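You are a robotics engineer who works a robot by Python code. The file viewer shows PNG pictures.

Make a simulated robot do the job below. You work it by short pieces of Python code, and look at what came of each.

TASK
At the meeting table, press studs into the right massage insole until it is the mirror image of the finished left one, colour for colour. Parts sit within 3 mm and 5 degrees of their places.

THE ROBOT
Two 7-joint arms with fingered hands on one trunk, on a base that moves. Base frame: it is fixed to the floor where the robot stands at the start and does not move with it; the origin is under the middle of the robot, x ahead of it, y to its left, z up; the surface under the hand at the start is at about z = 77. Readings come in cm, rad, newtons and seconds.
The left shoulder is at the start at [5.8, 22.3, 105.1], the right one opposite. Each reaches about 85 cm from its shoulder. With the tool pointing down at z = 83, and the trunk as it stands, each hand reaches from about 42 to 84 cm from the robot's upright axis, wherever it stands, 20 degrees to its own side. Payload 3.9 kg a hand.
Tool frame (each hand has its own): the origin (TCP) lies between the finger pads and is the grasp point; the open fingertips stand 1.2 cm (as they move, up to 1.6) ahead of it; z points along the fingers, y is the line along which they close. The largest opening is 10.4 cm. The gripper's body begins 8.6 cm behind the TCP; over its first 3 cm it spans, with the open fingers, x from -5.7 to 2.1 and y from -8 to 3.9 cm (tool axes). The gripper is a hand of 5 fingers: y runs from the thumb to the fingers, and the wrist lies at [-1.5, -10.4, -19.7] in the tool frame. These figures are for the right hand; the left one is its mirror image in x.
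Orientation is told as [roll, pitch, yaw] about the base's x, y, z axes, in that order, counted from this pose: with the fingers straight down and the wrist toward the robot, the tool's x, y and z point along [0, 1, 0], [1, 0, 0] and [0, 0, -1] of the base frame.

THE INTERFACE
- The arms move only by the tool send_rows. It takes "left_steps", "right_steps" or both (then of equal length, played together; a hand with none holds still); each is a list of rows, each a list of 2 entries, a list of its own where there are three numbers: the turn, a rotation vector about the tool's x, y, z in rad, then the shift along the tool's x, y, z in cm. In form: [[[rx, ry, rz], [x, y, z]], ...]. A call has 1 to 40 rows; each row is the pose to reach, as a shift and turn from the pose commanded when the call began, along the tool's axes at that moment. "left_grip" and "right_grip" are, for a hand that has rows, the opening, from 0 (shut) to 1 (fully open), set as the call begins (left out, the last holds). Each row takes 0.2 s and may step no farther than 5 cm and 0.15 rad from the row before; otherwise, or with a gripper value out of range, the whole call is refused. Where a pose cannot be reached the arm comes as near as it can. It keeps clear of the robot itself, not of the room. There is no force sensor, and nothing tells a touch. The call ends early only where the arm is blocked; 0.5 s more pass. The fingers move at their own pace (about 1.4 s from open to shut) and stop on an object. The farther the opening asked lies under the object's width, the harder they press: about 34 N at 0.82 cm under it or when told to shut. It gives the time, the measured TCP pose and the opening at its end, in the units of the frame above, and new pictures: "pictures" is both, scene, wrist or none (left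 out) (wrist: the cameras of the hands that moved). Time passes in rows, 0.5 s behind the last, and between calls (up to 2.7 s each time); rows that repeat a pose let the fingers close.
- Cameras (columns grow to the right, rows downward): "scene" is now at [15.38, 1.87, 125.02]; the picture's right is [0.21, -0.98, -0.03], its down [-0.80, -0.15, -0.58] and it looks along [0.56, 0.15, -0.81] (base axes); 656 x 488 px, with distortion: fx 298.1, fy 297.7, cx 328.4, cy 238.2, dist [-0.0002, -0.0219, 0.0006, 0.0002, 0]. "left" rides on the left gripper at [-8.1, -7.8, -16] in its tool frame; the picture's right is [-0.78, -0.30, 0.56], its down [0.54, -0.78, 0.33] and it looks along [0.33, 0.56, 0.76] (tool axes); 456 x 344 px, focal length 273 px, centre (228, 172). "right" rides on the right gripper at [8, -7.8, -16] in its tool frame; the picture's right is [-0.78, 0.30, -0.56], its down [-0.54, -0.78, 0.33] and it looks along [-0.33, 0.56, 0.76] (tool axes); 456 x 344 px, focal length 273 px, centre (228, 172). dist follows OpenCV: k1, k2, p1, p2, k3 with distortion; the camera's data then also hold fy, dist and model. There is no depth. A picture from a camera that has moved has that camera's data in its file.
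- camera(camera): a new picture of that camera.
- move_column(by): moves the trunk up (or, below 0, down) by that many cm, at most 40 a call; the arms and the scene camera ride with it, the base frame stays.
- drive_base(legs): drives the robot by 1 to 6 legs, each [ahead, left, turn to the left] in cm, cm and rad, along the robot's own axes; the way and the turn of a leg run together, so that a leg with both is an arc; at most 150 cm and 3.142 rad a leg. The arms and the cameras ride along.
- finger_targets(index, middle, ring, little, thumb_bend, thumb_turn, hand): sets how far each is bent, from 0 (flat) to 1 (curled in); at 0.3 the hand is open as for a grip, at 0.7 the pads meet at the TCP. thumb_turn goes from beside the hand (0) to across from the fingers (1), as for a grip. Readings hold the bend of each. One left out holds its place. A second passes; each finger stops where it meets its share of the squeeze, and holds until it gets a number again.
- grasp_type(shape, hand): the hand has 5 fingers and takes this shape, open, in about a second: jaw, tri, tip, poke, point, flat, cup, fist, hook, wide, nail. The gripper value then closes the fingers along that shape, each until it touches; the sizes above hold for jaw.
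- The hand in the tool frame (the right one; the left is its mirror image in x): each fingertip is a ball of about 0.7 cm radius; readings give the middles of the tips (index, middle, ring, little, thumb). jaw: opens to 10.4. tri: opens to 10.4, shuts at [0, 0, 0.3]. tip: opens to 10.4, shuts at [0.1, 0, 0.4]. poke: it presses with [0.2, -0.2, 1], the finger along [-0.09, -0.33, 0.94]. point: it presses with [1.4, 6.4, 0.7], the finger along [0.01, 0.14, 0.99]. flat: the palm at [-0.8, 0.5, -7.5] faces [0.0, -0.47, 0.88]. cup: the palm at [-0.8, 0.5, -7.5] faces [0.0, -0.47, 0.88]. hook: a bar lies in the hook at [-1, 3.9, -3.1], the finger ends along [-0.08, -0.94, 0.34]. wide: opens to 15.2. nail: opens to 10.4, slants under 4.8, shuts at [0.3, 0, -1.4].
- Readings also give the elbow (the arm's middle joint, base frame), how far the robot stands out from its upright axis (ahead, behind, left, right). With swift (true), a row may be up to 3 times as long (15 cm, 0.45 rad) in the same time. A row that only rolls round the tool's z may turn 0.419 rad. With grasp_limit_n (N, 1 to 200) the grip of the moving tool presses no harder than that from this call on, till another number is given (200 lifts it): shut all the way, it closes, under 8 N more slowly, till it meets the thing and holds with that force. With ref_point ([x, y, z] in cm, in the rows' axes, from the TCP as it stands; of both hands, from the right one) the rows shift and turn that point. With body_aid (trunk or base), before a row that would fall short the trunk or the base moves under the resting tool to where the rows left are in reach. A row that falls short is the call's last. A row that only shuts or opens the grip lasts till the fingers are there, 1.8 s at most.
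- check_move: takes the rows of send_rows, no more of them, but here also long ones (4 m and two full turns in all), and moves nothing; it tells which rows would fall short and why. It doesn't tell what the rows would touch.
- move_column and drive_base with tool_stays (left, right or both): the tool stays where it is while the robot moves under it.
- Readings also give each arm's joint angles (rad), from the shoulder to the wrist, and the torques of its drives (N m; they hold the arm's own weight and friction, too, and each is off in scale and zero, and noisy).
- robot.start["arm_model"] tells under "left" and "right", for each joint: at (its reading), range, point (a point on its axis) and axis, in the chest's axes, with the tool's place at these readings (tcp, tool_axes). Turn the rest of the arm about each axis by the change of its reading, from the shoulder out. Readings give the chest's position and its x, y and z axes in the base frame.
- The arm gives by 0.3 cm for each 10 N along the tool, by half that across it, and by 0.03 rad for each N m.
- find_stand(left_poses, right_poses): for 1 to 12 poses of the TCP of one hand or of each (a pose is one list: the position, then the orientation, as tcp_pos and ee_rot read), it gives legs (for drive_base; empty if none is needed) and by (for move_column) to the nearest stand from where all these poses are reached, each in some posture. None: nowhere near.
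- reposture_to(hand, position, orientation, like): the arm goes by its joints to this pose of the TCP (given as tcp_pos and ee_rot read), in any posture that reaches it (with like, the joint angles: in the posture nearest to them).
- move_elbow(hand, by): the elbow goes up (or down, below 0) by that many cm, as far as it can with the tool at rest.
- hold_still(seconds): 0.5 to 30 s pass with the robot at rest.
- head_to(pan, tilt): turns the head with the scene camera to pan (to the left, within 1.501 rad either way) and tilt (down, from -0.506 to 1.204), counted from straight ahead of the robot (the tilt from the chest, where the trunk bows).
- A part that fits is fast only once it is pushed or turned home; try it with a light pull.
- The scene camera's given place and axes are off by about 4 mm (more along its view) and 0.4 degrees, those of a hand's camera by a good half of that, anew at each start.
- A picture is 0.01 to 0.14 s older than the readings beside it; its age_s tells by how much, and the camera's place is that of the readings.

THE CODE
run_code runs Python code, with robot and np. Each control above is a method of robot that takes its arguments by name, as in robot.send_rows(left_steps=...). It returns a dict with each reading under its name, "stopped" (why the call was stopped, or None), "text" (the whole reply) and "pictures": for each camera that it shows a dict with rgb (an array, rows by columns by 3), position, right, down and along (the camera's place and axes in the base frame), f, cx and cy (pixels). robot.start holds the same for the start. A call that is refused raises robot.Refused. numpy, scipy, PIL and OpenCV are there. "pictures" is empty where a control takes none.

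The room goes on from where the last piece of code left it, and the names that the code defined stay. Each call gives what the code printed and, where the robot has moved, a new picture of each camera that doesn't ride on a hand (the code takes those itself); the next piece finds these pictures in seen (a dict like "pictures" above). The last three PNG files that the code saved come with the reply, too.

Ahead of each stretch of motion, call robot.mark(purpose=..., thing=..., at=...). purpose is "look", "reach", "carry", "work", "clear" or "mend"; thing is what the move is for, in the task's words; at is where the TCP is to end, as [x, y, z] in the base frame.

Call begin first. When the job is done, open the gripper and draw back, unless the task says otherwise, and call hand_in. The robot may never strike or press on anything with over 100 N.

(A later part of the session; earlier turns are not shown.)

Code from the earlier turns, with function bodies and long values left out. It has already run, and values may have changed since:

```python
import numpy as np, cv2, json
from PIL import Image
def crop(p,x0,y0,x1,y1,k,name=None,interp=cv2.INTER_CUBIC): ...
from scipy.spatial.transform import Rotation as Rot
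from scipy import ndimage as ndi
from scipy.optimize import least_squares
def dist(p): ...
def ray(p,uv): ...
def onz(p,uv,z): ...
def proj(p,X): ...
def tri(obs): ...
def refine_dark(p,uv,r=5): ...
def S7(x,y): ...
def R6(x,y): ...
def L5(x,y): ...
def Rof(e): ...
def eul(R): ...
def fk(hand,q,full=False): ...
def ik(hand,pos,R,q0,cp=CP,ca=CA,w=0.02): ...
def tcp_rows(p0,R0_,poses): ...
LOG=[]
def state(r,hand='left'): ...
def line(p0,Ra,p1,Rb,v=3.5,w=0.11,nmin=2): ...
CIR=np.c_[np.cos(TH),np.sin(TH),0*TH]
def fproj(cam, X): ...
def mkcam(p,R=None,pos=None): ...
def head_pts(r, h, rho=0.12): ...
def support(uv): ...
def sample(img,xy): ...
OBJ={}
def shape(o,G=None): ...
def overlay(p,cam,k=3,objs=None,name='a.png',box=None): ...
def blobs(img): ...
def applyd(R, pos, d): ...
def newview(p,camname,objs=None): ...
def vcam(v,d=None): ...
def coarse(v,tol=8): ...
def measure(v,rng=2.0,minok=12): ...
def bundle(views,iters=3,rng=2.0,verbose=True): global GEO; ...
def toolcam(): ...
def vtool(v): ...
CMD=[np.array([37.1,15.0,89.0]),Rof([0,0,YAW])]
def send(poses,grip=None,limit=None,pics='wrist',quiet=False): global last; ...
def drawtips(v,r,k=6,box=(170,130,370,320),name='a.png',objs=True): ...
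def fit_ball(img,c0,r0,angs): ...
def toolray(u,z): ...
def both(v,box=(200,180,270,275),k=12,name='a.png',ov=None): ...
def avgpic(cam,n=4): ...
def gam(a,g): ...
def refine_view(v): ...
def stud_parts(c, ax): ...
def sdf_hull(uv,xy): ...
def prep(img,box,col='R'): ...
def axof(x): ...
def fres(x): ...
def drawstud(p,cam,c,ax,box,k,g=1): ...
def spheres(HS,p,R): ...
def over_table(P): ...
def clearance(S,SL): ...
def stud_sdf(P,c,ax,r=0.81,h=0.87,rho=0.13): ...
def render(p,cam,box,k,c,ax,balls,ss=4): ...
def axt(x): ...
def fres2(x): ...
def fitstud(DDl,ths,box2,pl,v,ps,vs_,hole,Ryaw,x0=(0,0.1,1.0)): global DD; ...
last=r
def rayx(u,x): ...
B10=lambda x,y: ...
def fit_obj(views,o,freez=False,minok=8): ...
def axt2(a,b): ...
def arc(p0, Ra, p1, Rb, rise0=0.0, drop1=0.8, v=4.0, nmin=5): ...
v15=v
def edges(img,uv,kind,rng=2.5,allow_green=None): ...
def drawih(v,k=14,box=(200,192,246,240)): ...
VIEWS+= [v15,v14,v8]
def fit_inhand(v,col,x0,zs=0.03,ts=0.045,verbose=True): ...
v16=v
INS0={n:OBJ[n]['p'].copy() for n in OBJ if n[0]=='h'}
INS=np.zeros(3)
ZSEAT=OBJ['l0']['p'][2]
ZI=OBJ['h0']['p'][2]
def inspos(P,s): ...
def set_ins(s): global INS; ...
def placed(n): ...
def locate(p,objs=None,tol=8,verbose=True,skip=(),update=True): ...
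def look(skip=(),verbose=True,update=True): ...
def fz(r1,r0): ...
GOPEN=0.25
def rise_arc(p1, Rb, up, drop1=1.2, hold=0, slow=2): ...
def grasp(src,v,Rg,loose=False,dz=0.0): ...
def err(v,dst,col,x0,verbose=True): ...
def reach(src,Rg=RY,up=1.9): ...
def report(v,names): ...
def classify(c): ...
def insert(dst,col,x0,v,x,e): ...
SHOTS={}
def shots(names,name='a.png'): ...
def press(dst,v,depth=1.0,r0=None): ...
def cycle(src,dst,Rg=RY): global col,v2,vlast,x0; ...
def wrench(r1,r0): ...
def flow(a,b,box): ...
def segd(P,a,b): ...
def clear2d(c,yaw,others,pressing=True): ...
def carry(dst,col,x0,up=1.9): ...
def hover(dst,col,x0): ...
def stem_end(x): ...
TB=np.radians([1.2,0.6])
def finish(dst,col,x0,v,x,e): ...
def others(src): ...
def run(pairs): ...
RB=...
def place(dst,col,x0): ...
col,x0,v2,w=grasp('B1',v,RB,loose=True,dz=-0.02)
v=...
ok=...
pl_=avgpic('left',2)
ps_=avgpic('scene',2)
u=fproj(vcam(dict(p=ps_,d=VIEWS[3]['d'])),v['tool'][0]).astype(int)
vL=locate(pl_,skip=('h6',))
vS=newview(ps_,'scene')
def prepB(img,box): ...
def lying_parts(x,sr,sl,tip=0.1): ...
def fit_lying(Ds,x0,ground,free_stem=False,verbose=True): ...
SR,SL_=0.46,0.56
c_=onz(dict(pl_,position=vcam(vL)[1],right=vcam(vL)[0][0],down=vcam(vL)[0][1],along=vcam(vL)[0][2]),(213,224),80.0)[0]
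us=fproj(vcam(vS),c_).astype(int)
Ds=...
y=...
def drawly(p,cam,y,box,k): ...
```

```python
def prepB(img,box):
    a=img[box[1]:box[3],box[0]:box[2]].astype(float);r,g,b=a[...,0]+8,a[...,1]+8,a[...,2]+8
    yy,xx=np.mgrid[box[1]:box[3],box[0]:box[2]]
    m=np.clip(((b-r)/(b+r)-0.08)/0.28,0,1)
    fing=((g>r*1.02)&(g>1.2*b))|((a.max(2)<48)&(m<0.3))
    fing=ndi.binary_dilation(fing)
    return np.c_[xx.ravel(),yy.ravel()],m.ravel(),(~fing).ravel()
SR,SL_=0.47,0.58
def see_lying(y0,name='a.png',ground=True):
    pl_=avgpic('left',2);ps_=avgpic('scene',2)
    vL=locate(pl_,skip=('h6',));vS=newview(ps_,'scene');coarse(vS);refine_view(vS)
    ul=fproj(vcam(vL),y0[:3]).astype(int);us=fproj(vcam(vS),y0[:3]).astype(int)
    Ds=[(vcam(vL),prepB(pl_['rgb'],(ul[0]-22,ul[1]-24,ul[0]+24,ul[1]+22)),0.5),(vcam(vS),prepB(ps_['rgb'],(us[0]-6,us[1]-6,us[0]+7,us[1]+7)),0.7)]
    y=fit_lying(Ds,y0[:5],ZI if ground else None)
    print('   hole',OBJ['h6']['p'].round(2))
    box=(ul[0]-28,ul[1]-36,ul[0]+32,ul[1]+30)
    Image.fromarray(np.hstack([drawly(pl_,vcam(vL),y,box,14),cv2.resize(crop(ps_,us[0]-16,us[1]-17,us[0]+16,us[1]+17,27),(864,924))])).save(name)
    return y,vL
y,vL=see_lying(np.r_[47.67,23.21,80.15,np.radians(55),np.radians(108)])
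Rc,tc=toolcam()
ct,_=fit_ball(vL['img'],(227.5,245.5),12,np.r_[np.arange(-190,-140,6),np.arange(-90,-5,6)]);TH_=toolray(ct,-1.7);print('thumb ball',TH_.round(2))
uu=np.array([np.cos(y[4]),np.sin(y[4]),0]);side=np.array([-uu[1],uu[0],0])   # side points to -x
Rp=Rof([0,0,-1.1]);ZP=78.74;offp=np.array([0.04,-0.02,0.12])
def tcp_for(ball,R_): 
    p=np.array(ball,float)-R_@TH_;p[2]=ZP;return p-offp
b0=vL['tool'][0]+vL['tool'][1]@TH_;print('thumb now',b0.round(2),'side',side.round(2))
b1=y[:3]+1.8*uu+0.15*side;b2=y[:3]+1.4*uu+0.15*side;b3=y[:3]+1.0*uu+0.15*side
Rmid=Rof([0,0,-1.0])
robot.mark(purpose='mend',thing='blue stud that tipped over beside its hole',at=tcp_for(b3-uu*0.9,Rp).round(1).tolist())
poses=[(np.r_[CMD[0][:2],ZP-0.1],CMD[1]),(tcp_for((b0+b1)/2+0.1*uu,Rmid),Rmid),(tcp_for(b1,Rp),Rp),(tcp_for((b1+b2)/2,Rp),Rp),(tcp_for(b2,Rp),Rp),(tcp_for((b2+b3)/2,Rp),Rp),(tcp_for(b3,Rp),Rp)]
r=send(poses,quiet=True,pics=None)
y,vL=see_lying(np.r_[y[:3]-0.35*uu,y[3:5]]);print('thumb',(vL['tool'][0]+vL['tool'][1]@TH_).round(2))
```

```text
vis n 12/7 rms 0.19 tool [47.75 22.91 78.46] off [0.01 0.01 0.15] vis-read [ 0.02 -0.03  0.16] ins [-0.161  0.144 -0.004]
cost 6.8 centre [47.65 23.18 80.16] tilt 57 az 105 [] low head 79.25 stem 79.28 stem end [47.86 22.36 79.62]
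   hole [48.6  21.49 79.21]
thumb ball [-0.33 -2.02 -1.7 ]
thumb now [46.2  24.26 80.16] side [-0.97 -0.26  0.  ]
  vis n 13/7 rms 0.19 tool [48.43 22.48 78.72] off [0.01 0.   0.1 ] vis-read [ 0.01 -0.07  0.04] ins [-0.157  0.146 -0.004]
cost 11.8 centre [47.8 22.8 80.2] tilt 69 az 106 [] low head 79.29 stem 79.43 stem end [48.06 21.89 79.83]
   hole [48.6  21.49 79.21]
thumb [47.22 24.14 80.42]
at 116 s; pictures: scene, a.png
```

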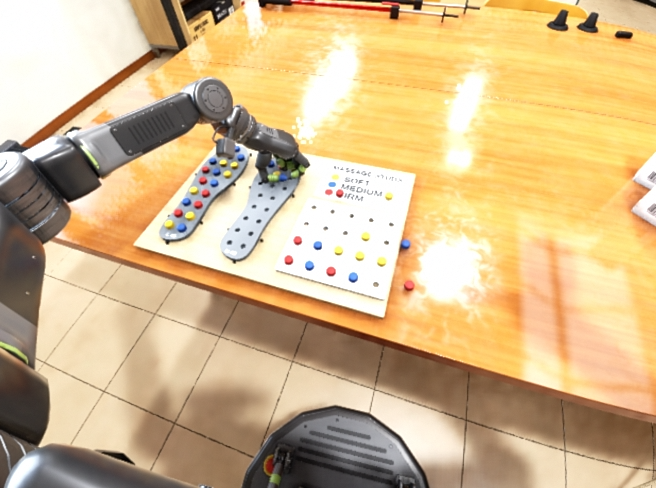

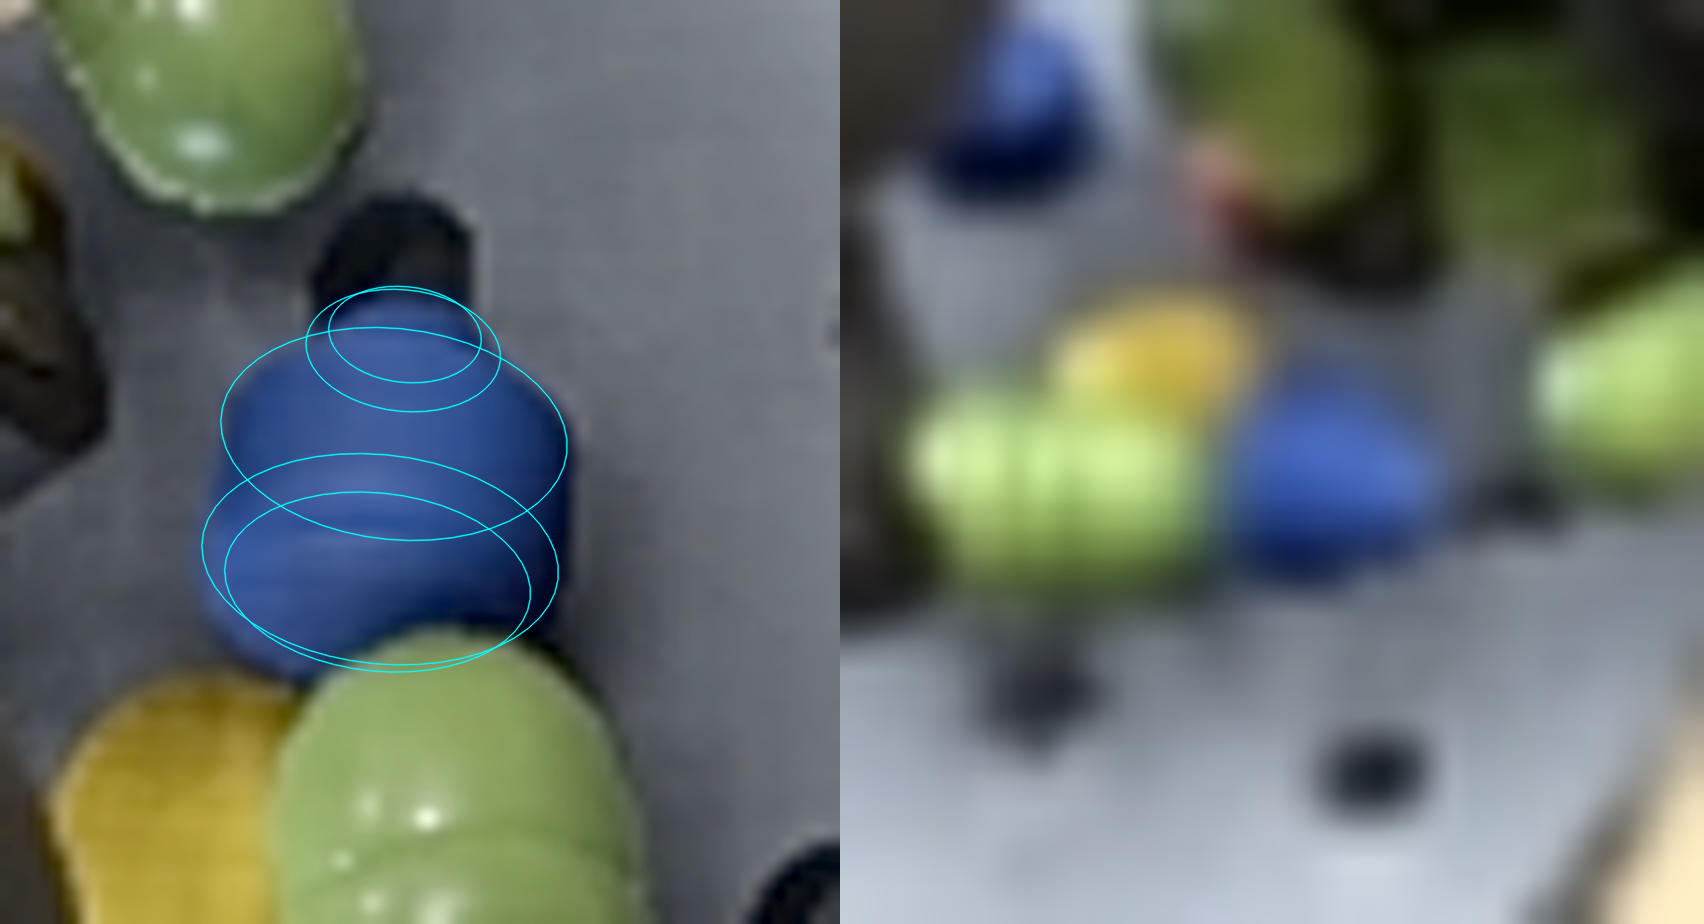

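```python
def see_lying(y0,name='a.png',tilts=(57,)):
    pl_=avgpic('left',2);ps_=avgpic('scene',2)
    vL=locate(pl_,skip=('h6',),verbose=False);vS=newview(ps_,'scene');coarse(vS);refine_view(vS)
    ul=fproj(vcam(vL),y0[:3]).astype(int);us=fproj(vcam(vS),y0[:3]).astype(int)
    Ds=[(vcam(vL),prepB(pl_['rgb'],(ul[0]-22,ul[1]-24,ul[0]+24,ul[1]+22)),0.5),(vcam(vS),prepB(ps_['rgb'],(us[0]-6,us[1]-6,us[0]+7,us[1]+7)),0.7)]
    box=(ul[0]-22,ul[1]-30,ul[0]+22,ul[1]+22);ims=[gam(crop(pl_,*box,10),.6)];best=None
    for th in tilts:
        t_=np.radians(th);z=ZI+0.82*np.sin(t_)+0.40*np.cos(t_)
        def f(q):
            hp,sp,ax=lying_parts(np.r_[q[:2],z,t_,q[2]],SR,SL_,0.2);o=[]
            for cam,(xy,m,w),s in Ds:
                d=np.minimum(sdf_hull(fproj(cam,hp),xy),sdf_hull(fproj(cam,sp),xy))
                o.append((1/(1+np.exp(np.clip(d/s*2,-30,30)))-m)[w])
            return np.concatenate(o)
        s=min((least_squares(f,np.r_[y0[:2],y0[4]+d_]) for d_ in (-0.3,0,0.3)),key=lambda s:s.cost)
        y=np.r_[s.x[:2],z,t_,s.x[2]];u_=np.array([np.cos(y[4]),np.sin(y[4])]);up=y[:2]+u_*(0.82*np.cos(t_)-0.43*np.sin(t_)-0.82)
        print('tilt',th,'cost %.1f'%s.cost,y[:3].round(2),'az %.0f'%np.degrees(y[4]),'hole - upright centre',(OBJ['h6']['p'][:2]-up).round(2),'hole - stem end',(OBJ['h6']['p'][:2]-(y[:2]-u_*np.sin(t_)*1.0)).round(2))
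        ims.append(drawly(pl_,vcam(vL),y,box,10))
        if best is None or s.cost<best[0]: best=(s.cost,y)
    Image.fromarray(np.hstack(ims)).save(name)
    return best[1],vL
y_,vL=see_lying(y,tilts=(45,57,69))
```

```text
tilt 45 cost 16.9 [47.9  22.72 80.08] az 117 hole - upright centre [ 0.45 -0.74] hole - stem end [ 0.38 -0.6 ]
tilt 57 cost 17.7 [47.86 22.75 80.12] az 114 hole - upright centre [ 0.44 -0.58] hole - stem end [ 0.4  -0.49]
tilt 69 cost 17.8 [47.86 22.76 80.12] az 105 hole - upright centre [ 0.51 -0.37] hole - stem end [ 0.51 -0.37]
at 116 s; pictures: a.png
```

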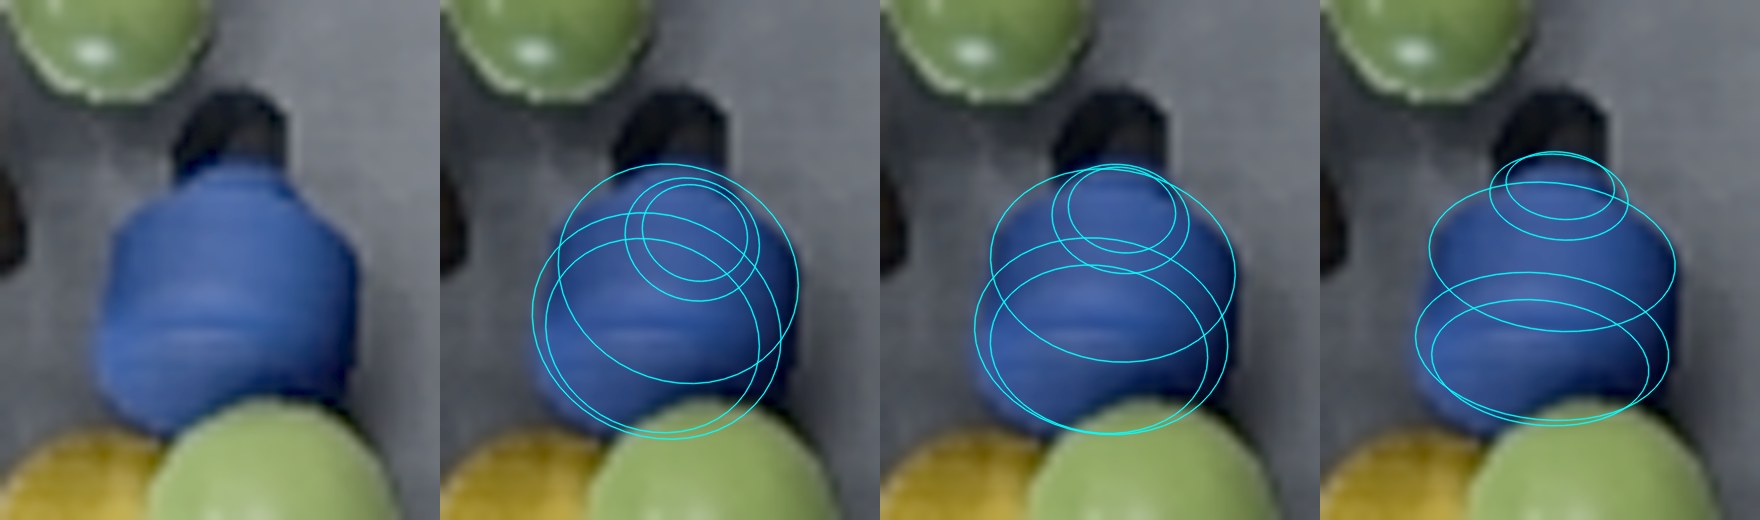

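```python
y=np.r_[47.86,22.75,80.12,np.radians(57),np.radians(114)]
p0=CMD[0].copy();d=np.array([0.23,-0.52,0])
r=send([(p0+d*s,Rp) for s in (0.35,0.7,1.0)],quiet=True,pics=None)
y_,vL=see_lying(np.r_[y[:3]+d,y[3:5]],tilts=(5,30,57));print('thumb',(vL['tool'][0]+vL['tool'][1]@TH_).round(2),fz(r,LOG[-2][2]))
```

```text
tilt 5 cost 28.2 [48.42 21.97 79.68] az 114 hole - upright centre [ 0.17 -0.44] hole - stem end [ 0.15 -0.4 ]
tilt 30 cost 19.3 [48.23 22.06 79.97] az 108 hole - upright centre [ 0.27 -0.26] hole - stem end [ 0.21 -0.1 ]
tilt 57 cost 16.9 [48.11 22.11 80.12] az 113 hole - upright centre [0.2  0.05] hole - stem end [0.16 0.15]
thumb [47.48 23.62 80.41] 0.22735048398799176
at 116 s; pictures: scene, a.png
```

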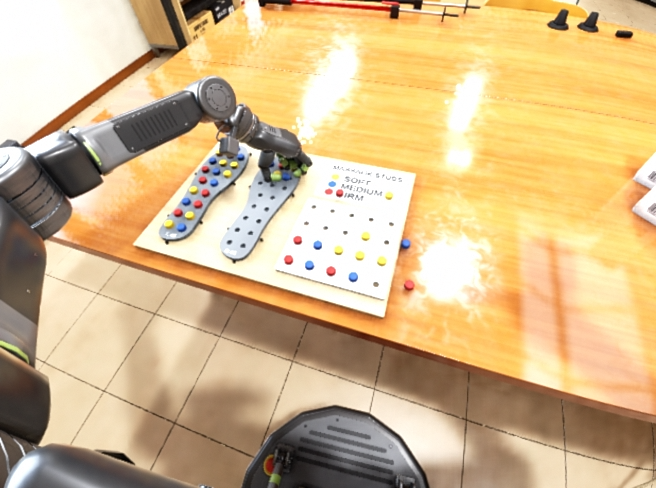

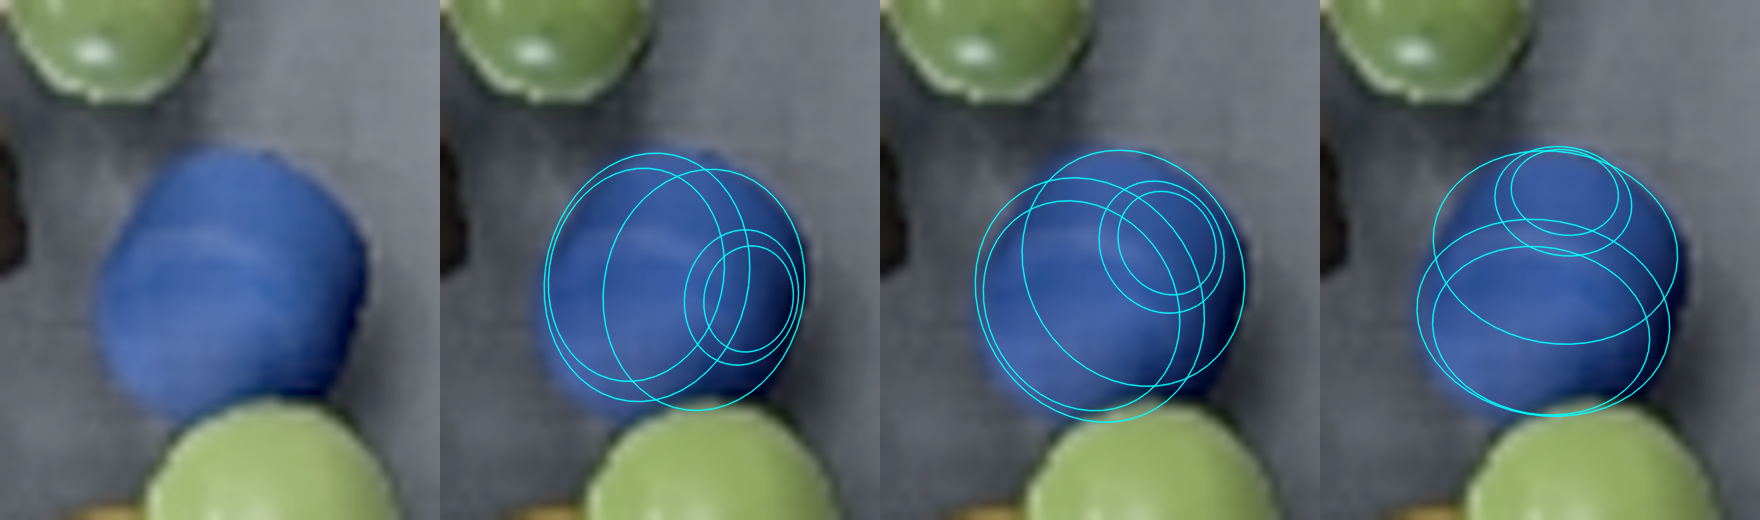

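```python
y=np.r_[48.17,22.09,80.08,np.radians(45),np.radians(110)]
p0=CMD[0].copy();d=np.array([0.22,-0.24,0.1])
r=send([(p0+d*s,Rp) for s in (0.5,1.0)],quiet=True,pics=None)
y_,vL=see_lying(np.r_[y[:3]+d,y[3:5]],tilts=(1,25,45));print('thumb',(vL['tool'][0]+vL['tool'][1]@TH_).round(2),fz(r,LOG[-2][2]),INS)
```

```text
tilt 1 cost 16.1 [48.69 21.49 79.63] az 142 hole - upright centre [-0.04  0.01] hole - stem end [-0.05  0.01]
tilt 25 cost 13.3 [48.48 21.58 79.92] az 106 hole - upright centre [0.11 0.17] hole - stem end [0.06 0.33]
tilt 45 cost 11.7 [48.37 21.62 80.08] az 102 hole - upright centre [0.18 0.41] hole - stem end [0.15 0.57]
thumb [47.69 23.41 80.53] -0.01146160659563756 [-0.1057172   0.14288646 -0.00255269]
at 117 s; pictures: scene, a.png
```

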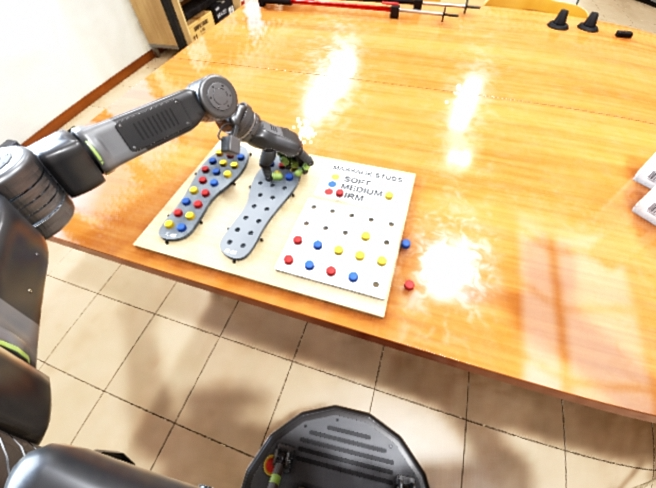

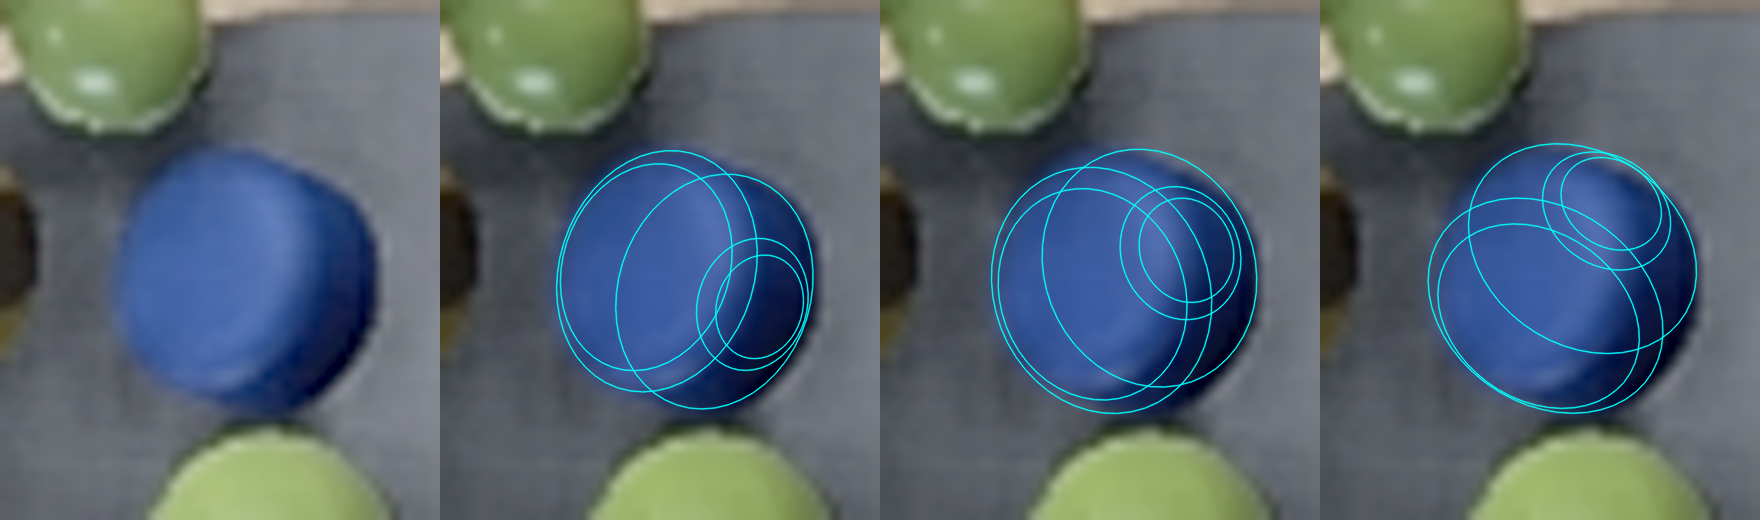

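```python
def seat_height(v,dst,col):
    # height over the seat if the stud stands on the hole's axis, and the sideways rest
    o=dict(kind=col,grp='ps',p=np.r_[OBJ[dst]['p'][:2],ZSEAT]);pk,n_,e_=fit_obj([v],o)
    if pk is None: return None,None
    d=pk-vcam(v)[1];hdir=d[:2]/np.linalg.norm(d[:2]);k=np.linalg.norm(d[:2])/-d[2];dl=(pk-o['p'])[:2]
    return dl@hdir/k,dl[0]*hdir[1]-dl[1]*hdir[0]
def release(dst,col,v):
    Rg=CMD[1];p0=CMD[0].copy();zt=ZSEAT-0.65+0.42-0.1
    rows=[p0,p0+[0,0,0.08],np.r_[p0[:2],p0[2]+(zt-p0[2])*0.6],np.r_[p0[:2],zt]]
    r=send([(p,Rg) for p in rows],grip=GOPEN,quiet=True,pics=None)
    v=look(skip=(dst,),verbose=False);hgt,sd=seat_height(v,dst,col)
    print('  released: height over seat',None if hgt is None else round(hgt,2),'side',None if hgt is None else round(sd,2),'tool z %.2f'%v['tool'][0][2])
    return v,hgt is not None and hgt<0.22 and abs(sd)<0.15
def press(dst,v,depth,Rg=None):
    Ra=CMD[1];Rg=Ra if Rg is None else Rg;p0=CMD[0].copy();r0=last
    H=OBJ[dst]['p'];placed(dst)
    pc=np.r_[H[:2],ZSEAT-0.65]-Rg@[-0.33,1.85,0]-v['off']*[1,1,0]-[0,0,0.1]
    d=np.r_[(pc-p0)[:2],0];Rm_=Ra@Rot.from_rotvec(Rot.from_matrix(Ra.T@Rg).as_rotvec()*0.5).as_matrix()
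    rows=[(p0+d*0.35+[0,0,0.08],Rm_),(p0+d*0.85+[0,0,0.05],Rg),(pc+[0,0,0.08],Rg),(pc-[0,0,depth*0.55],Rg),(pc-[0,0,depth],Rg)]
    r=send(rows,quiet=True,pics=None)
    F=fz(r,r0);v=look(skip=(dst,),verbose=False);v['INS']=INS.copy()
    pk,n_,e_=fit_obj([v],OBJ[dst])
    print('  press: F %.1f'%F,'off',v['off'].round(2),'tool z %.2f'%v['tool'][0][2],'stud in tool',(v['tool'][1].T@(OBJ[dst]['p']-v['tool'][0])).round(2),'seat err',None if pk is None else (pk-OBJ[dst]['p'])[:2].round(2),'ins',INS.round(3))
    return v,F
robot.mark(purpose='work',thing='blue stud, pressed into the right insole',at=[47.7,23.1,79.3])
r=send([(np.r_[CMD[0][:2],79.3],Rp),(np.r_[CMD[0][:2],79.78],Rp)],quiet=True,pics=None)
v=look(skip=('h6',));print(seat_height(v,'h6','B'))
v,F=press('h6',v,1.0,Rof([0,0,-0.92]))
def ballmid(v):
    global Rc,tc
    Rc,tc=toolcam()
    ci,_=fit_ball(v['img'],(214.3,201),9.4,np.r_[np.arange(-35,5,6),np.arange(125,175,6)]);ct,_=fit_ball(v['img'],(225,236),12,np.r_[np.arange(-190,-135,6),np.arange(-45,-5,6)])
    return (toolray(ci,-1.65)+toolray(ct,-1.75))/2
for nm,w_ in [('h2',v15),('h2b',v16)]+[(n,SHOTS[n][0]) for n in ('h3','h1','h5','h6')]:
    m=ballmid(w_);print(nm,m.round(2),w_['ih'][:3].round(2),(w_['ih'][:2]-m[:2]).round(2))
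for n,c_ in (('h3','Y'),('h1','B'),('h5','Y'),('h6','B')):
    w_=SHOTS[n][1];sv=OBJ[n];OBJ[n]=dict(sv,p=inspos(INS0[n],w_['INS']));print(n,'height at insertion',seat_height(w_,n,c_),'tool z',w_['tool'][0][2].round(2));OBJ[n]=sv
both(v,box=(170,165,255,255),k=10,ov={'h':OBJ['h6']})
```

```text
vis n 14/8 rms 0.17 tool [48.89 21.75 79.98] off [0.02 0.04 0.2 ] vis-read [ 0.03 -0.07  0.1 ] ins [-0.094  0.143 -0.003]
(np.float64(-0.007648598922547597), np.float64(-0.01083238669321003))
  press: F 15.4 off [ 0.24 -0.2   0.98] tool z 79.29 stud in tool [-0.37  1.53 -0.75] seat err [ 0.01 -0.01] ins [-0.1    0.144 -0.003]
h2 [-0.48 -0.42 -1.7 ] [-0.52 -0.06 -1.1 ] [-0.04  0.36]
h2b [-0.47 -0.26 -1.7 ] [-0.52 -0.06 -1.1 ] [-0.06  0.2 ]
h3 [-0.46 -0.2  -1.7 ] [-0.46 -0.04 -1.27] [-0.01  0.16]
h1 [-0.51 -0.26 -1.7 ] [-0.51 -0.02 -1.09] [-0.    0.24]
h5 [-0.43 -0.18 -1.7 ] [-0.4   0.02 -1.05] [0.03 0.21]
h6 [-0.44 -0.16 -1.7 ] [-0.5   0.09 -1.03] [-0.06  0.25]
Traceback (most recent call last):
  File "code66", line 38, in <module>
    w_=SHOTS[n][1];sv=OBJ[n];OBJ[n]=dict(sv,p=inspos(INS0[n],w_['INS']));print(n,'height at insertion',seat_height(w_,n,c_),'tool z',w_['tool'][0][2].round(2));OBJ[n]=sv
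                                                             ~~^^^^^^^
KeyError: 'INS'
at 120 s; pictures: scene
```

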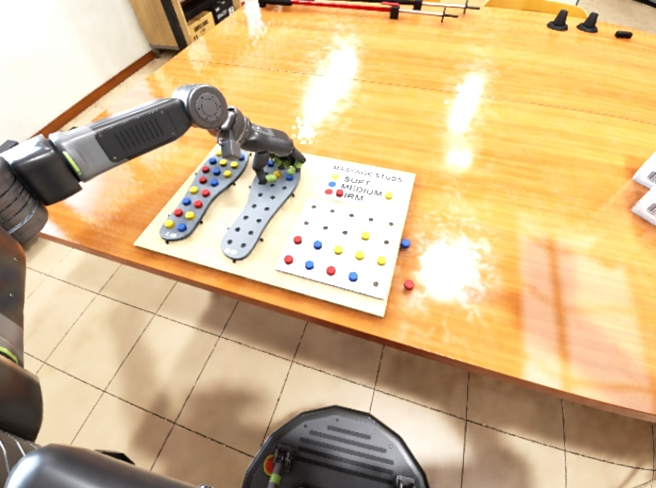

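```python
def release(dst,col,v):
    Rg=CMD[1];p0=CMD[0].copy();zt=ZSEAT-0.65+0.45-0.1
    rows=[p0,p0,p0+[0,0,0.15],np.r_[p0[:2],p0[2]+(zt-p0[2])*0.65],np.r_[p0[:2],zt]]
    r=send([(p,Rg) for p in rows],grip=GOPEN,quiet=True,pics=None)
    v=look(skip=(dst,),verbose=False);v['INS']=INS.copy();hgt,sd=seat_height(v,dst,col)
    print('  released: height over seat',None if hgt is None else round(hgt,2),'side',None if hgt is None else round(sd,2),'tool z %.2f'%v['tool'][0][2])
    return v,hgt is not None and hgt<0.22 and abs(sd)<0.15
def finish(dst,col,x0,v,x,e):
    v['INS']=INS.copy();SHOTS[dst]=[v];rfree=last
    if x is None or np.abs(x[3:]).max()>0.11 or np.hypot(*e[:2])>0.6 or not 0.95<last['left_gripper_width']<1.5: print('CHECK hover');return v,False
    v,x,e,good=insert(dst,col,x0,v,x,e);v['INS']=INS.copy();SHOTS[dst].append(v)
    hgt,sd=seat_height(v,dst,col);print('  height over seat',hgt,sd)
    if not good or hgt is None or hgt>0.3: print('CHECK insert');return v,False
    return relpress(dst,col,v)
def relpress(dst,col,v):
    v,good=release(dst,col,v)
    if not good: SHOTS[dst].append(v);print('CHECK release');return v,False
    depth=0.75+0.33*np.clip((OBJ[dst]['p'][0]-30)/24,0,1)
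    v,F=press(dst,v,depth);SHOTS[dst].append(v)
    if F<12: print('CHECK press');return v,False
    return v,True
ok=run([('Y2','h4',-0.75)])
```

```text
pick clearance 5.72
== Y2 -> h4
  vis n 4/0 rms 0.17 tool [47.39 -0.28 79.41] off [-0.04 -0.02  0.15] vis-read [ 0.13 -0.13  0.15] ins [-0.1    0.144 -0.003]
  over Y2 moved [ 0.02 -0.    0.  ] 32 stud in tool [-0.34  0.07 -0.3 ]
  down: off [-0.04 -0.02  0.15] -> [-0.02 -0.05  0.1 ] stud in tool [-0.36 -0.02 -1.63]
  shut: w 1.14 off [-0.03 -0.08  0.14] centre by map [-0.34 -0.03 -1.13]
  in hand [-0.38  0.01 -1.13] tilt [-0.1  3.2] stem end [-0.34  0.03 -0.17] n 23 rms 0.19 b -0.03
  vis n 10/9 rms 0.19 tool [49.02 27.53 79.22] off [ 0.04 -0.06  0.05] vis-read [ 0.09 -0.06  0.01] ins [-0.065  0.148 -0.002]
  in hand [-0.33  0.02 -1.13] tilt [2.6 0.7] stem end [-0.33 -0.   -0.17] n 17 rms 0.27 b 0.03
  hover: w 1.2 stem end - hole [-0.081  0.001  0.181]
  inserted: off [ 0.05 -0.08  0.1 ] tilt [1.4 1.5] err [-0.008  0.056 -0.513] want -0.57 F 1.2 w 1.2 True
  height over seat 0.0964745589000834 -0.00756324785821972
  released: height over seat -0.03 side -0.04 tool z 79.88
  press: F 15.4 off [0.2  0.09 0.98] tool z 79.27 stud in tool [-0.45  1.48 -0.77] seat err [0.   0.01] ins [-0.065  0.086 -0.006]
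at 134 s; pictures: scene, a.png
```

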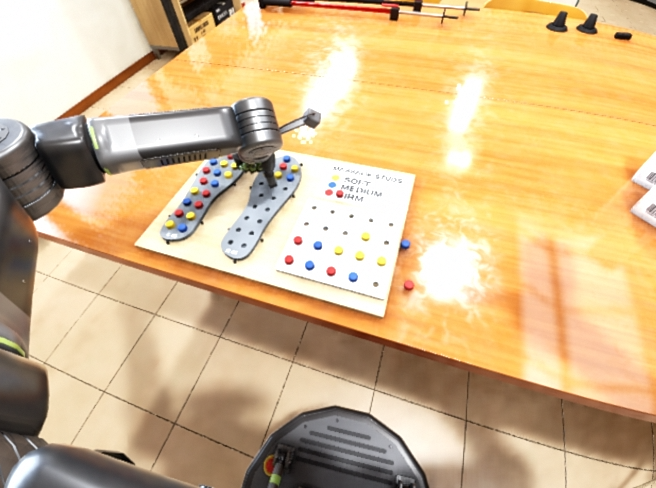

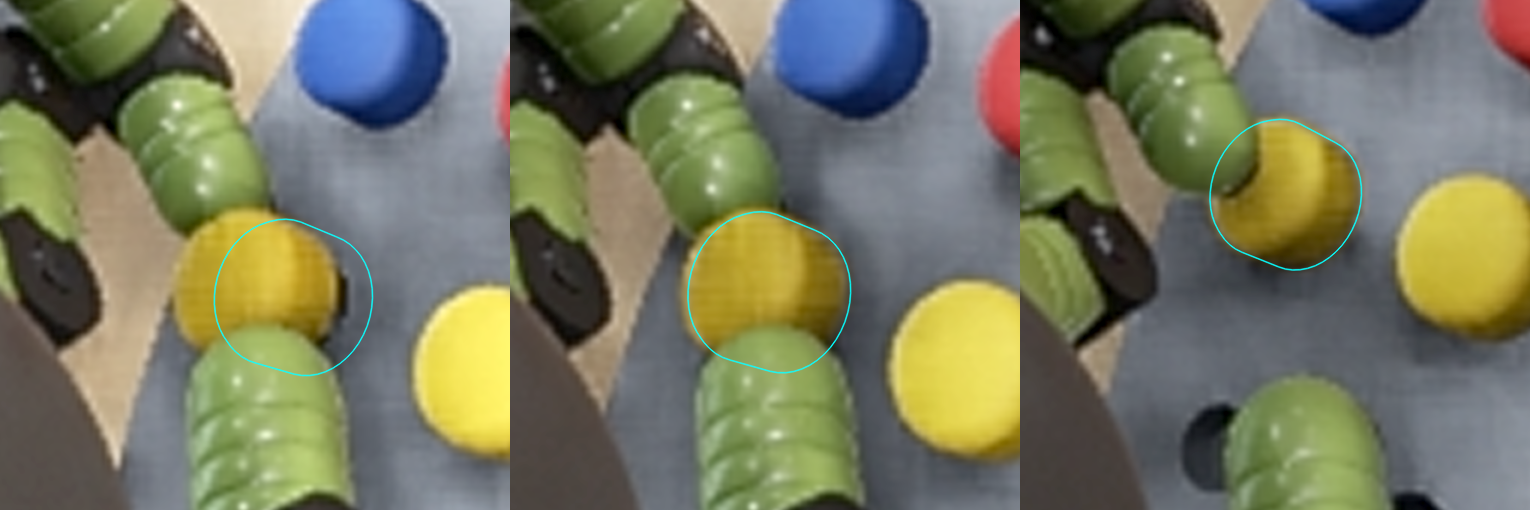

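```python
ok=run([('k11','h8',-0.9),('R1','h9',-0.9),('k8','h7',-0.85)])
```

```text
pick clearance -0.35
== k11 -> h8
  vis n 17/0 rms 0.19 tool [32.38 11.36 78.74] off [-0.01 -0.08  0.1 ] vis-read [ 0.07 -0.08  0.15] ins [-0.065  0.086 -0.006]
  over k11 moved [0.01 0.   0.  ] 28 stud in tool [-0.32 -0.01 -1.25]
  down: off [-0.01 -0.08  0.1 ] -> [ 0.05 -0.06  0.23] stud in tool [-0.41 -0.04 -1.56]
  shut: w 1.55 off [ 0.02 -0.08  0.25] centre by map [-0.38 -0.03 -1.08]
  in hand [-0.38  0.   -1.08] tilt [1.2 0.7] stem end [-0.38  0.   -0.12] n 24 rms 0.18 b 0.07
  vis n 15/8 rms 0.19 tool [46.23 24.67 79.27] off [ 0.   -0.03  0.02] vis-read [ 0.12 -0.01  0.06] ins [-0.057  0.102 -0.004]
  in hand [-0.42  0.04 -1.05] tilt [1.8 2.8] stem end [-0.38  0.03 -0.09] n 13 rms 0.19 b -0.01
  hover: w 1.24 stem end - hole [-0.051 -0.041  0.15 ]
  inserted: off [ 0.06 -0.06  0.18] tilt [2.  1.7] err [ 0.033 -0.04  -0.415] want -0.57 F 0.5 w 1.24 True
  height over seat 0.1931019970890535 0.031190828250001766
  released: height over seat 0.01 side -0.01 tool z 79.83
  press: F 14.6 off [ 0.15 -0.26  0.93] tool z 79.27 stud in tool [-0.3   1.55 -0.77] seat err [ 0.02 -0.01] ins [-0.051  0.146 -0.002]
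pick clearance 8.09
== R1 -> h9
  vis n 10/0 rms 0.13 tool [46.44  9.88 79.36] off [-0.   -0.07  0.09] vis-read [-0.06  0.05  0.15] ins [-0.051  0.146 -0.002]
  over R1 moved [-0.01  0.02  0.  ] 32 stud in tool [-0.34 -0.03 -0.35]
  down: off [-0.   -0.07  0.09] -> [ 0.01 -0.03  0.16] stud in tool [-0.4   0.   -1.54]
  shut: w 1.27 off [ 0.03 -0.02  0.17] centre by map [-0.42  0.   -1.07]
  in hand [-0.36 -0.07 -1.07] tilt [-3.7  0.5] stem end [-0.37  0.01 -0.12] n 24 rms 0.12 b 0.10
  vis n 12/6 rms 0.15 tool [45.88 21.93 79.34] off [-0.02 -0.06  0.11] vis-read [-0.    0.05  0.09] ins [-0.027  0.12  -0.003]
  in hand [-0.4  -0.03 -1.07] tilt [1.1 2.3] stem end [-0.37 -0.03 -0.12] n 14 rms 0.29 b 0.09
  hover: w 1.19 stem end - hole [-0.076 -0.021  0.246]
  inserted: off [-0.02 -0.07  0.13] tilt [-0.8  0.7] err [ 0.084 -0.031 -0.554] want -0.57 F -0.0 w 1.19 True
  height over seat 0.08175582356828132 0.0002835033267511557
  released: height over seat -0.0 side -0.02 tool z 79.95
  press: F 14.7 off [ 0.27 -0.21  0.92] tool z 79.27 stud in tool [-0.41  1.6  -0.77] seat err [ 0.01 -0.01] ins [-0.107  0.122 -0.004]
pick clearance -0.40
== k8 -> h7
  vis n 12/0 rms 0.18 tool [36.06  2.94 78.79] off [ 0.04 -0.08  0.14] vis-read [0.03 0.   0.15] ins [-0.107  0.122 -0.004]
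  over k8 moved [ 0.01 -0.01  0.  ] 30 stud in tool [-0.36 -0.03 -1.21]
  down: off [ 0.04 -0.08  0.14] -> [ 0.09 -0.09  0.23] stud in tool [-0.41 -0.07 -1.57]
  shut: w 1.37 off [ 0.07 -0.09  0.23] centre by map [-0.4  -0.06 -1.12]
  in hand [-0.45 -0.02 -1.12] tilt [0.8 0.9] stem end [-0.44 -0.02 -0.16] n 24 rms 0.49 b 0.10
  vis n 14/11 rms 0.28 tool [45.82 27.75 79.27] off [-0.06 -0.15  0.05] vis-read [ 0.06 -0.06  0.14] ins [-0.083  0.13  -0.004]
  in hand [-0.42 -0.03 -1.09] tilt [ 5.4 -0.1] stem end [-0.43 -0.1  -0.13] n 18 rms 0.21 b -0.01
  hover: w 1.15 stem end - hole [-0.206 -0.159  0.182]
  aligned: off [-0.01 -0.13  0.09] tilt [ 5.8 -0.6] err [0.049 0.005 0.161]
  inserted: off [ 0.04 -0.08  0.23] tilt [2.2 3.4] err [ 0.019  0.112 -0.427] want -0.57 F 0.6 w 1.14 True
  height over seat 0.2258152434225814 0.037338962808310124
  released: height over seat 0.08 side 0.03 tool z 79.88
  press: F 14.9 off [0.16 0.07 0.94] tool z 79.28 stud in tool [-0.36  1.61 -0.76] seat err [0.01 0.02] ins [-0.016  0.122 -0.   ]
at 175 s; pictures: scene, a.png
```

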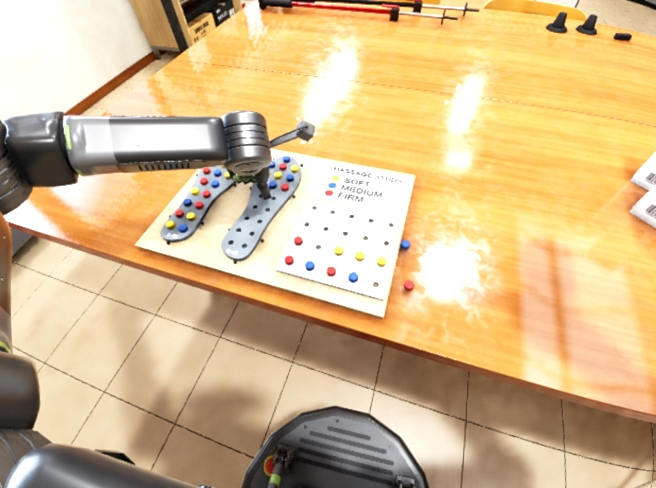

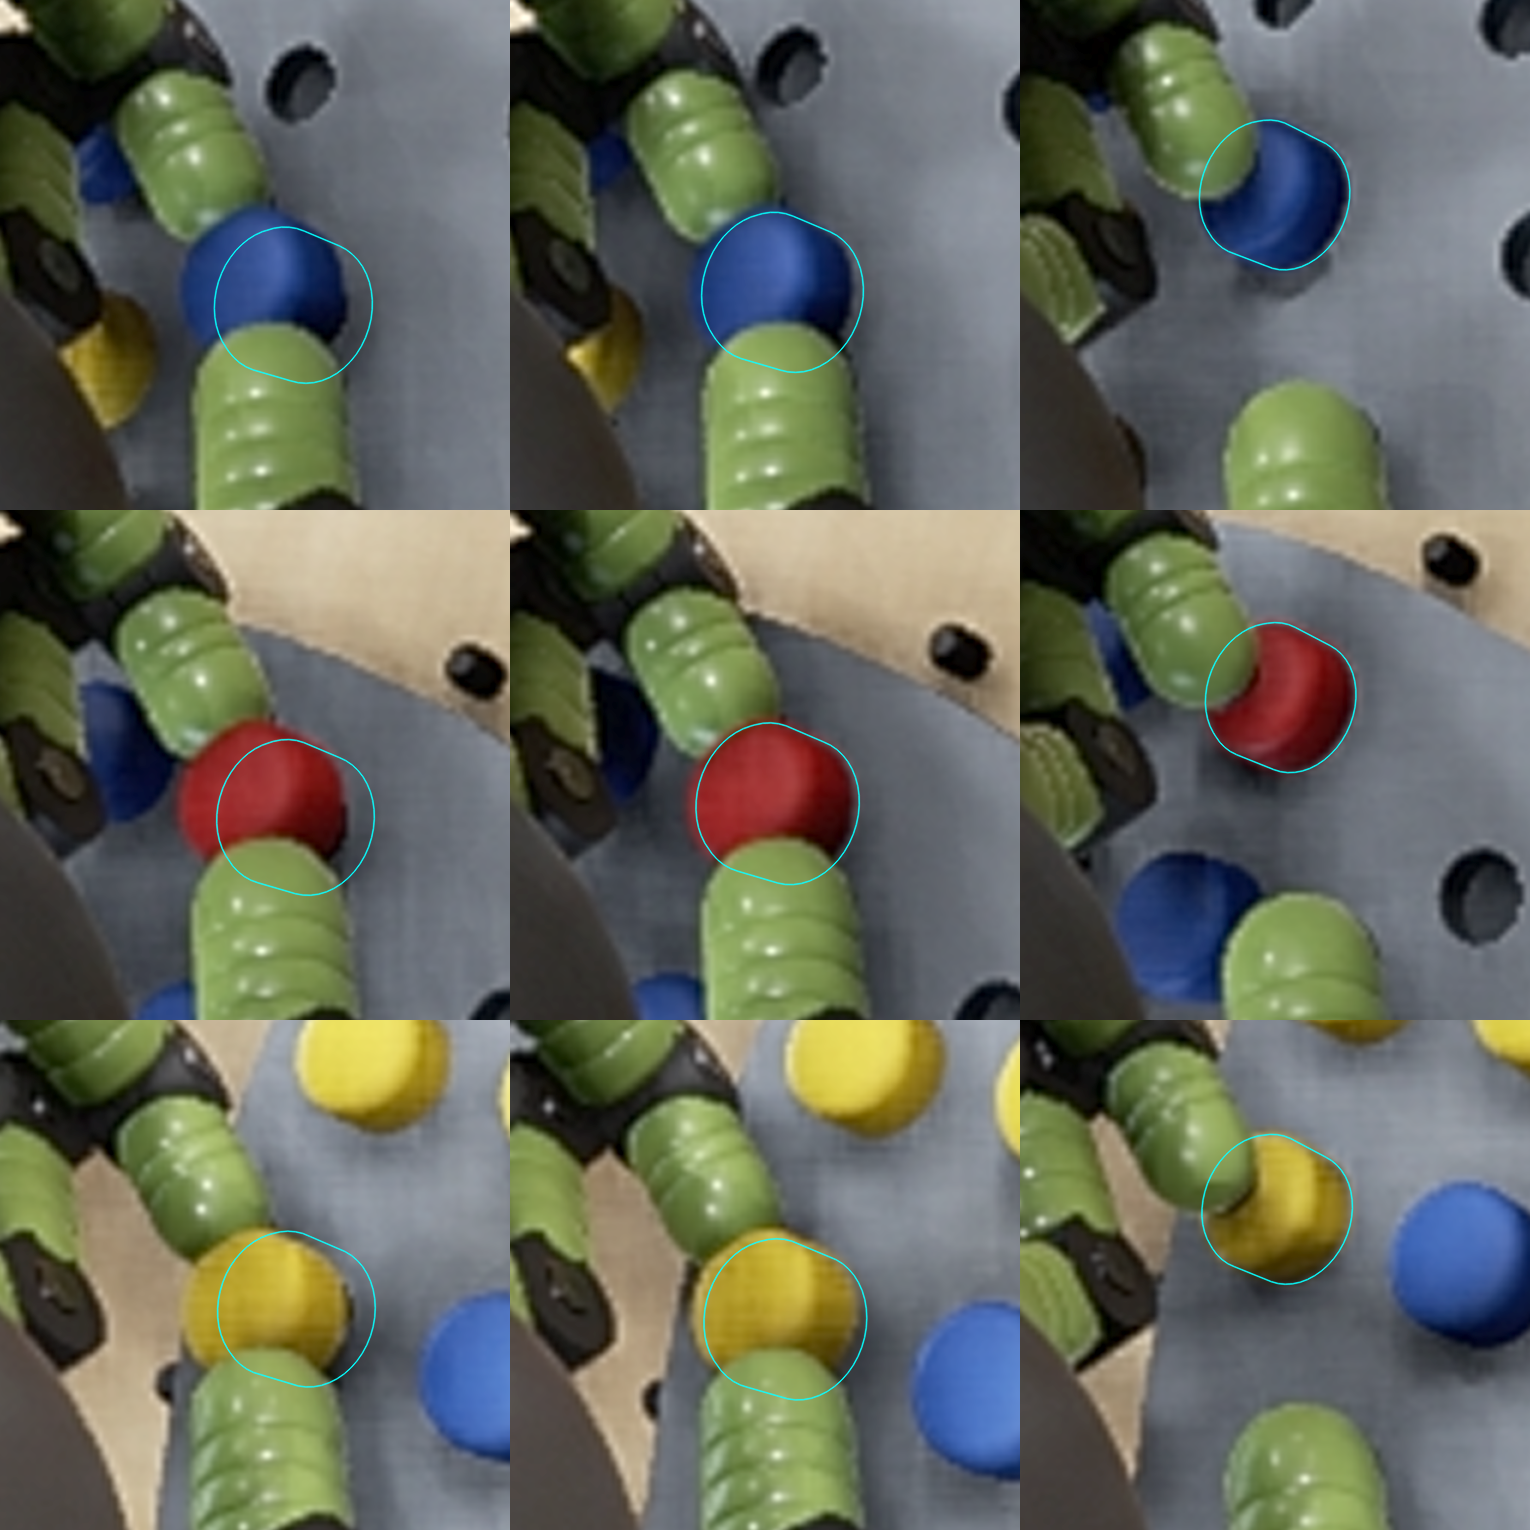

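```python
def err(v,dst,col,x0,verbose=True):
    x=fit_inhand(dict(v,objs=OBJ),col,np.r_[x0[:3],TB],ts=0.03,verbose=verbose)
    if x is None: return None,None
    v['ih']=x
    return x,v['tool'][0]+v['tool'][1]@(stem_end(x)+[0.015,0.015,0])-OBJ[dst]['p']
ok=run([('k16','h10',-0.95),('k10','h11',-1.1),('k15','h12',-1.2)])
```

```text
pick clearance 0.52
== k16 -> h10
  vis n 12/0 rms 0.17 tool [27.95 11.82 78.83] off [ 0.03 -0.07  0.19] vis-read [-0.03  0.05  0.08] ins [-0.016  0.122 -0.   ]
  over k16 moved [ 0. -0.  0.] 30 stud in tool [-0.36 -0.03 -1.17]
  down: off [ 0.03 -0.07  0.19] -> [-0.07 -0.04  0.26] stud in tool [-0.31  0.06 -1.56]
  shut: w 1.64 off [-0.09 -0.05  0.29] centre by map [-0.29  0.06 -1.07]
  in hand [-0.29  0.03 -1.08] tilt [1.7 1.1] stem end [-0.28  0.02 -0.12] n 24 rms 0.12 b 0.08
  vis n 15/8 rms 0.14 tool [43.14 26.59 79.42] off [0.09 0.14 0.16] vis-read [0.1  0.08 0.13] ins [-0.046  0.15  -0.   ]
  in hand [-0.39 -0.08 -1.05] tilt [1.4 0.9] stem end [-0.39 -0.08 -0.09] n 12 rms 0.34 b 0.13
  hover: w 1.07 stem end - hole [-0.033  0.226  0.298]
  aligned: off [0.08 0.1  0.13] tilt [0.9 0.7] err [ 0.003 -0.055  0.084]
  inserted: off [0.06 0.03 0.21] tilt [1.4 0.9] err [-0.013 -0.013 -0.493] want -0.57 F 1.5 w 1.07 True
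  height over seat 0.03038610606763814 0.012518411261679636
  released: height over seat 0.05 side 0.0 tool z 79.88
  press: F 14.3 off [ 0.12 -0.23  0.93] tool z 79.32 stud in tool [-0.38  1.68 -0.72] seat err [ 0.02 -0.03] ins [-0.061  0.102  0.002]
pick clearance 2.05
== k10 -> h11
  vis n 19/2 rms 0.15 tool [32.84 15.45 78.74] off [-0.   0.1  0.1] vis-read [0.04 0.08 0.04] ins [-0.061  0.102  0.002]
  over k10 moved [ 0.   -0.01  0.  ] 32 stud in tool [-0.42  0.15 -1.25]
  down: off [-0.   0.1  0.1] -> [0.08 0.03 0.24] stud in tool [-0.44 -0.03 -1.55]
  shut: w 1.6 off [0.02 0.06 0.21] centre by map [-0.41  0.02 -1.12]
  in hand [-0.46 -0.05 -1.12] tilt [1.8 1.1] stem end [-0.46 -0.06 -0.16] n 23 rms 0.21 b -0.00
  vis n 14/6 rms 0.14 tool [42.92 23.68 79.33] off [0.06 0.04 0.12] vis-read [ 0.07 -0.06  0.11] ins [-0.064  0.093  0.002]
  in hand [-0.5   0.   -1.09] tilt [1.8 1.8] stem end [-0.48 -0.01 -0.14] n 16 rms 0.24 b 0.14
  hover: w 1.3 stem end - hole [0.037 0.039 0.257]
  inserted: off [ 0.13 -0.01  0.18] tilt [1.3 1.6] err [ 0.041 -0.086 -0.514] want -0.57 F 2.3 w 1.38 True
  height over seat 0.08580691595096908 0.0886912505130302
  released: height over seat 0.02 side 0.04 tool z 79.84
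  press: F 14.1 off [ 0.19 -0.26  0.86] tool z 79.25 stud in tool [-0.36  1.55 -0.79] seat err [ 0.02 -0.03] ins [ 0.095  0.129 -0.002]
pick clearance 3.19
== k15 -> h12
  vis n 15/1 rms 0.20 tool [28.34 15.81 78.73] off [-0.03  0.03  0.09] vis-read [ 0.03 -0.    0.06] ins [ 0.095  0.129 -0.002]
  over k15 moved [ 0.01 -0.01  0.  ] 32 stud in tool [-0.35  0.07 -1.26]
  down: off [-0.03  0.03  0.09] -> [0.03 0.01 0.22] stud in tool [-0.42 -0.   -1.56]
  shut: w 1.68 off [-0.01 -0.03  0.22] centre by map [-0.37 -0.03 -1.1 ]
  in hand [-0.39  0.   -1.1 ] tilt [1.5 1. ] stem end [-0.39 -0.   -0.14] n 24 rms 0.17 b 0.01
  vis n 17/7 rms 0.14 tool [40.01 26.65 79.33] off [0.05 0.01 0.1 ] vis-read [ 0.07 -0.02  0.14] ins [ 0.091  0.131 -0.001]
  in hand [-0.42 -0.01 -1.07] tilt [0.6 0.6] stem end [-0.42 -0.   -0.12] n 10 rms 0.14 b 0.08
  hover: w 1.29 stem end - hole [-0.005  0.04   0.227]
  inserted: off [-0.01  0.05  0.11] tilt [1.3 1.7] err [ 0.034  0.003 -0.558] want -0.57 F 0.6 w 1.3 True
  height over seat -0.015527339800302234 -0.009390138738403851
  released: height over seat -0.01 side -0.02 tool z 79.83
  press: F 14.6 off [ 0.17 -0.21  0.87] tool z 79.30 stud in tool [-0.38  1.52 -0.75] seat err [ 0.02 -0.02] ins [0.022 0.176 0.001]
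at 212 s; pictures: scene, a.png
```

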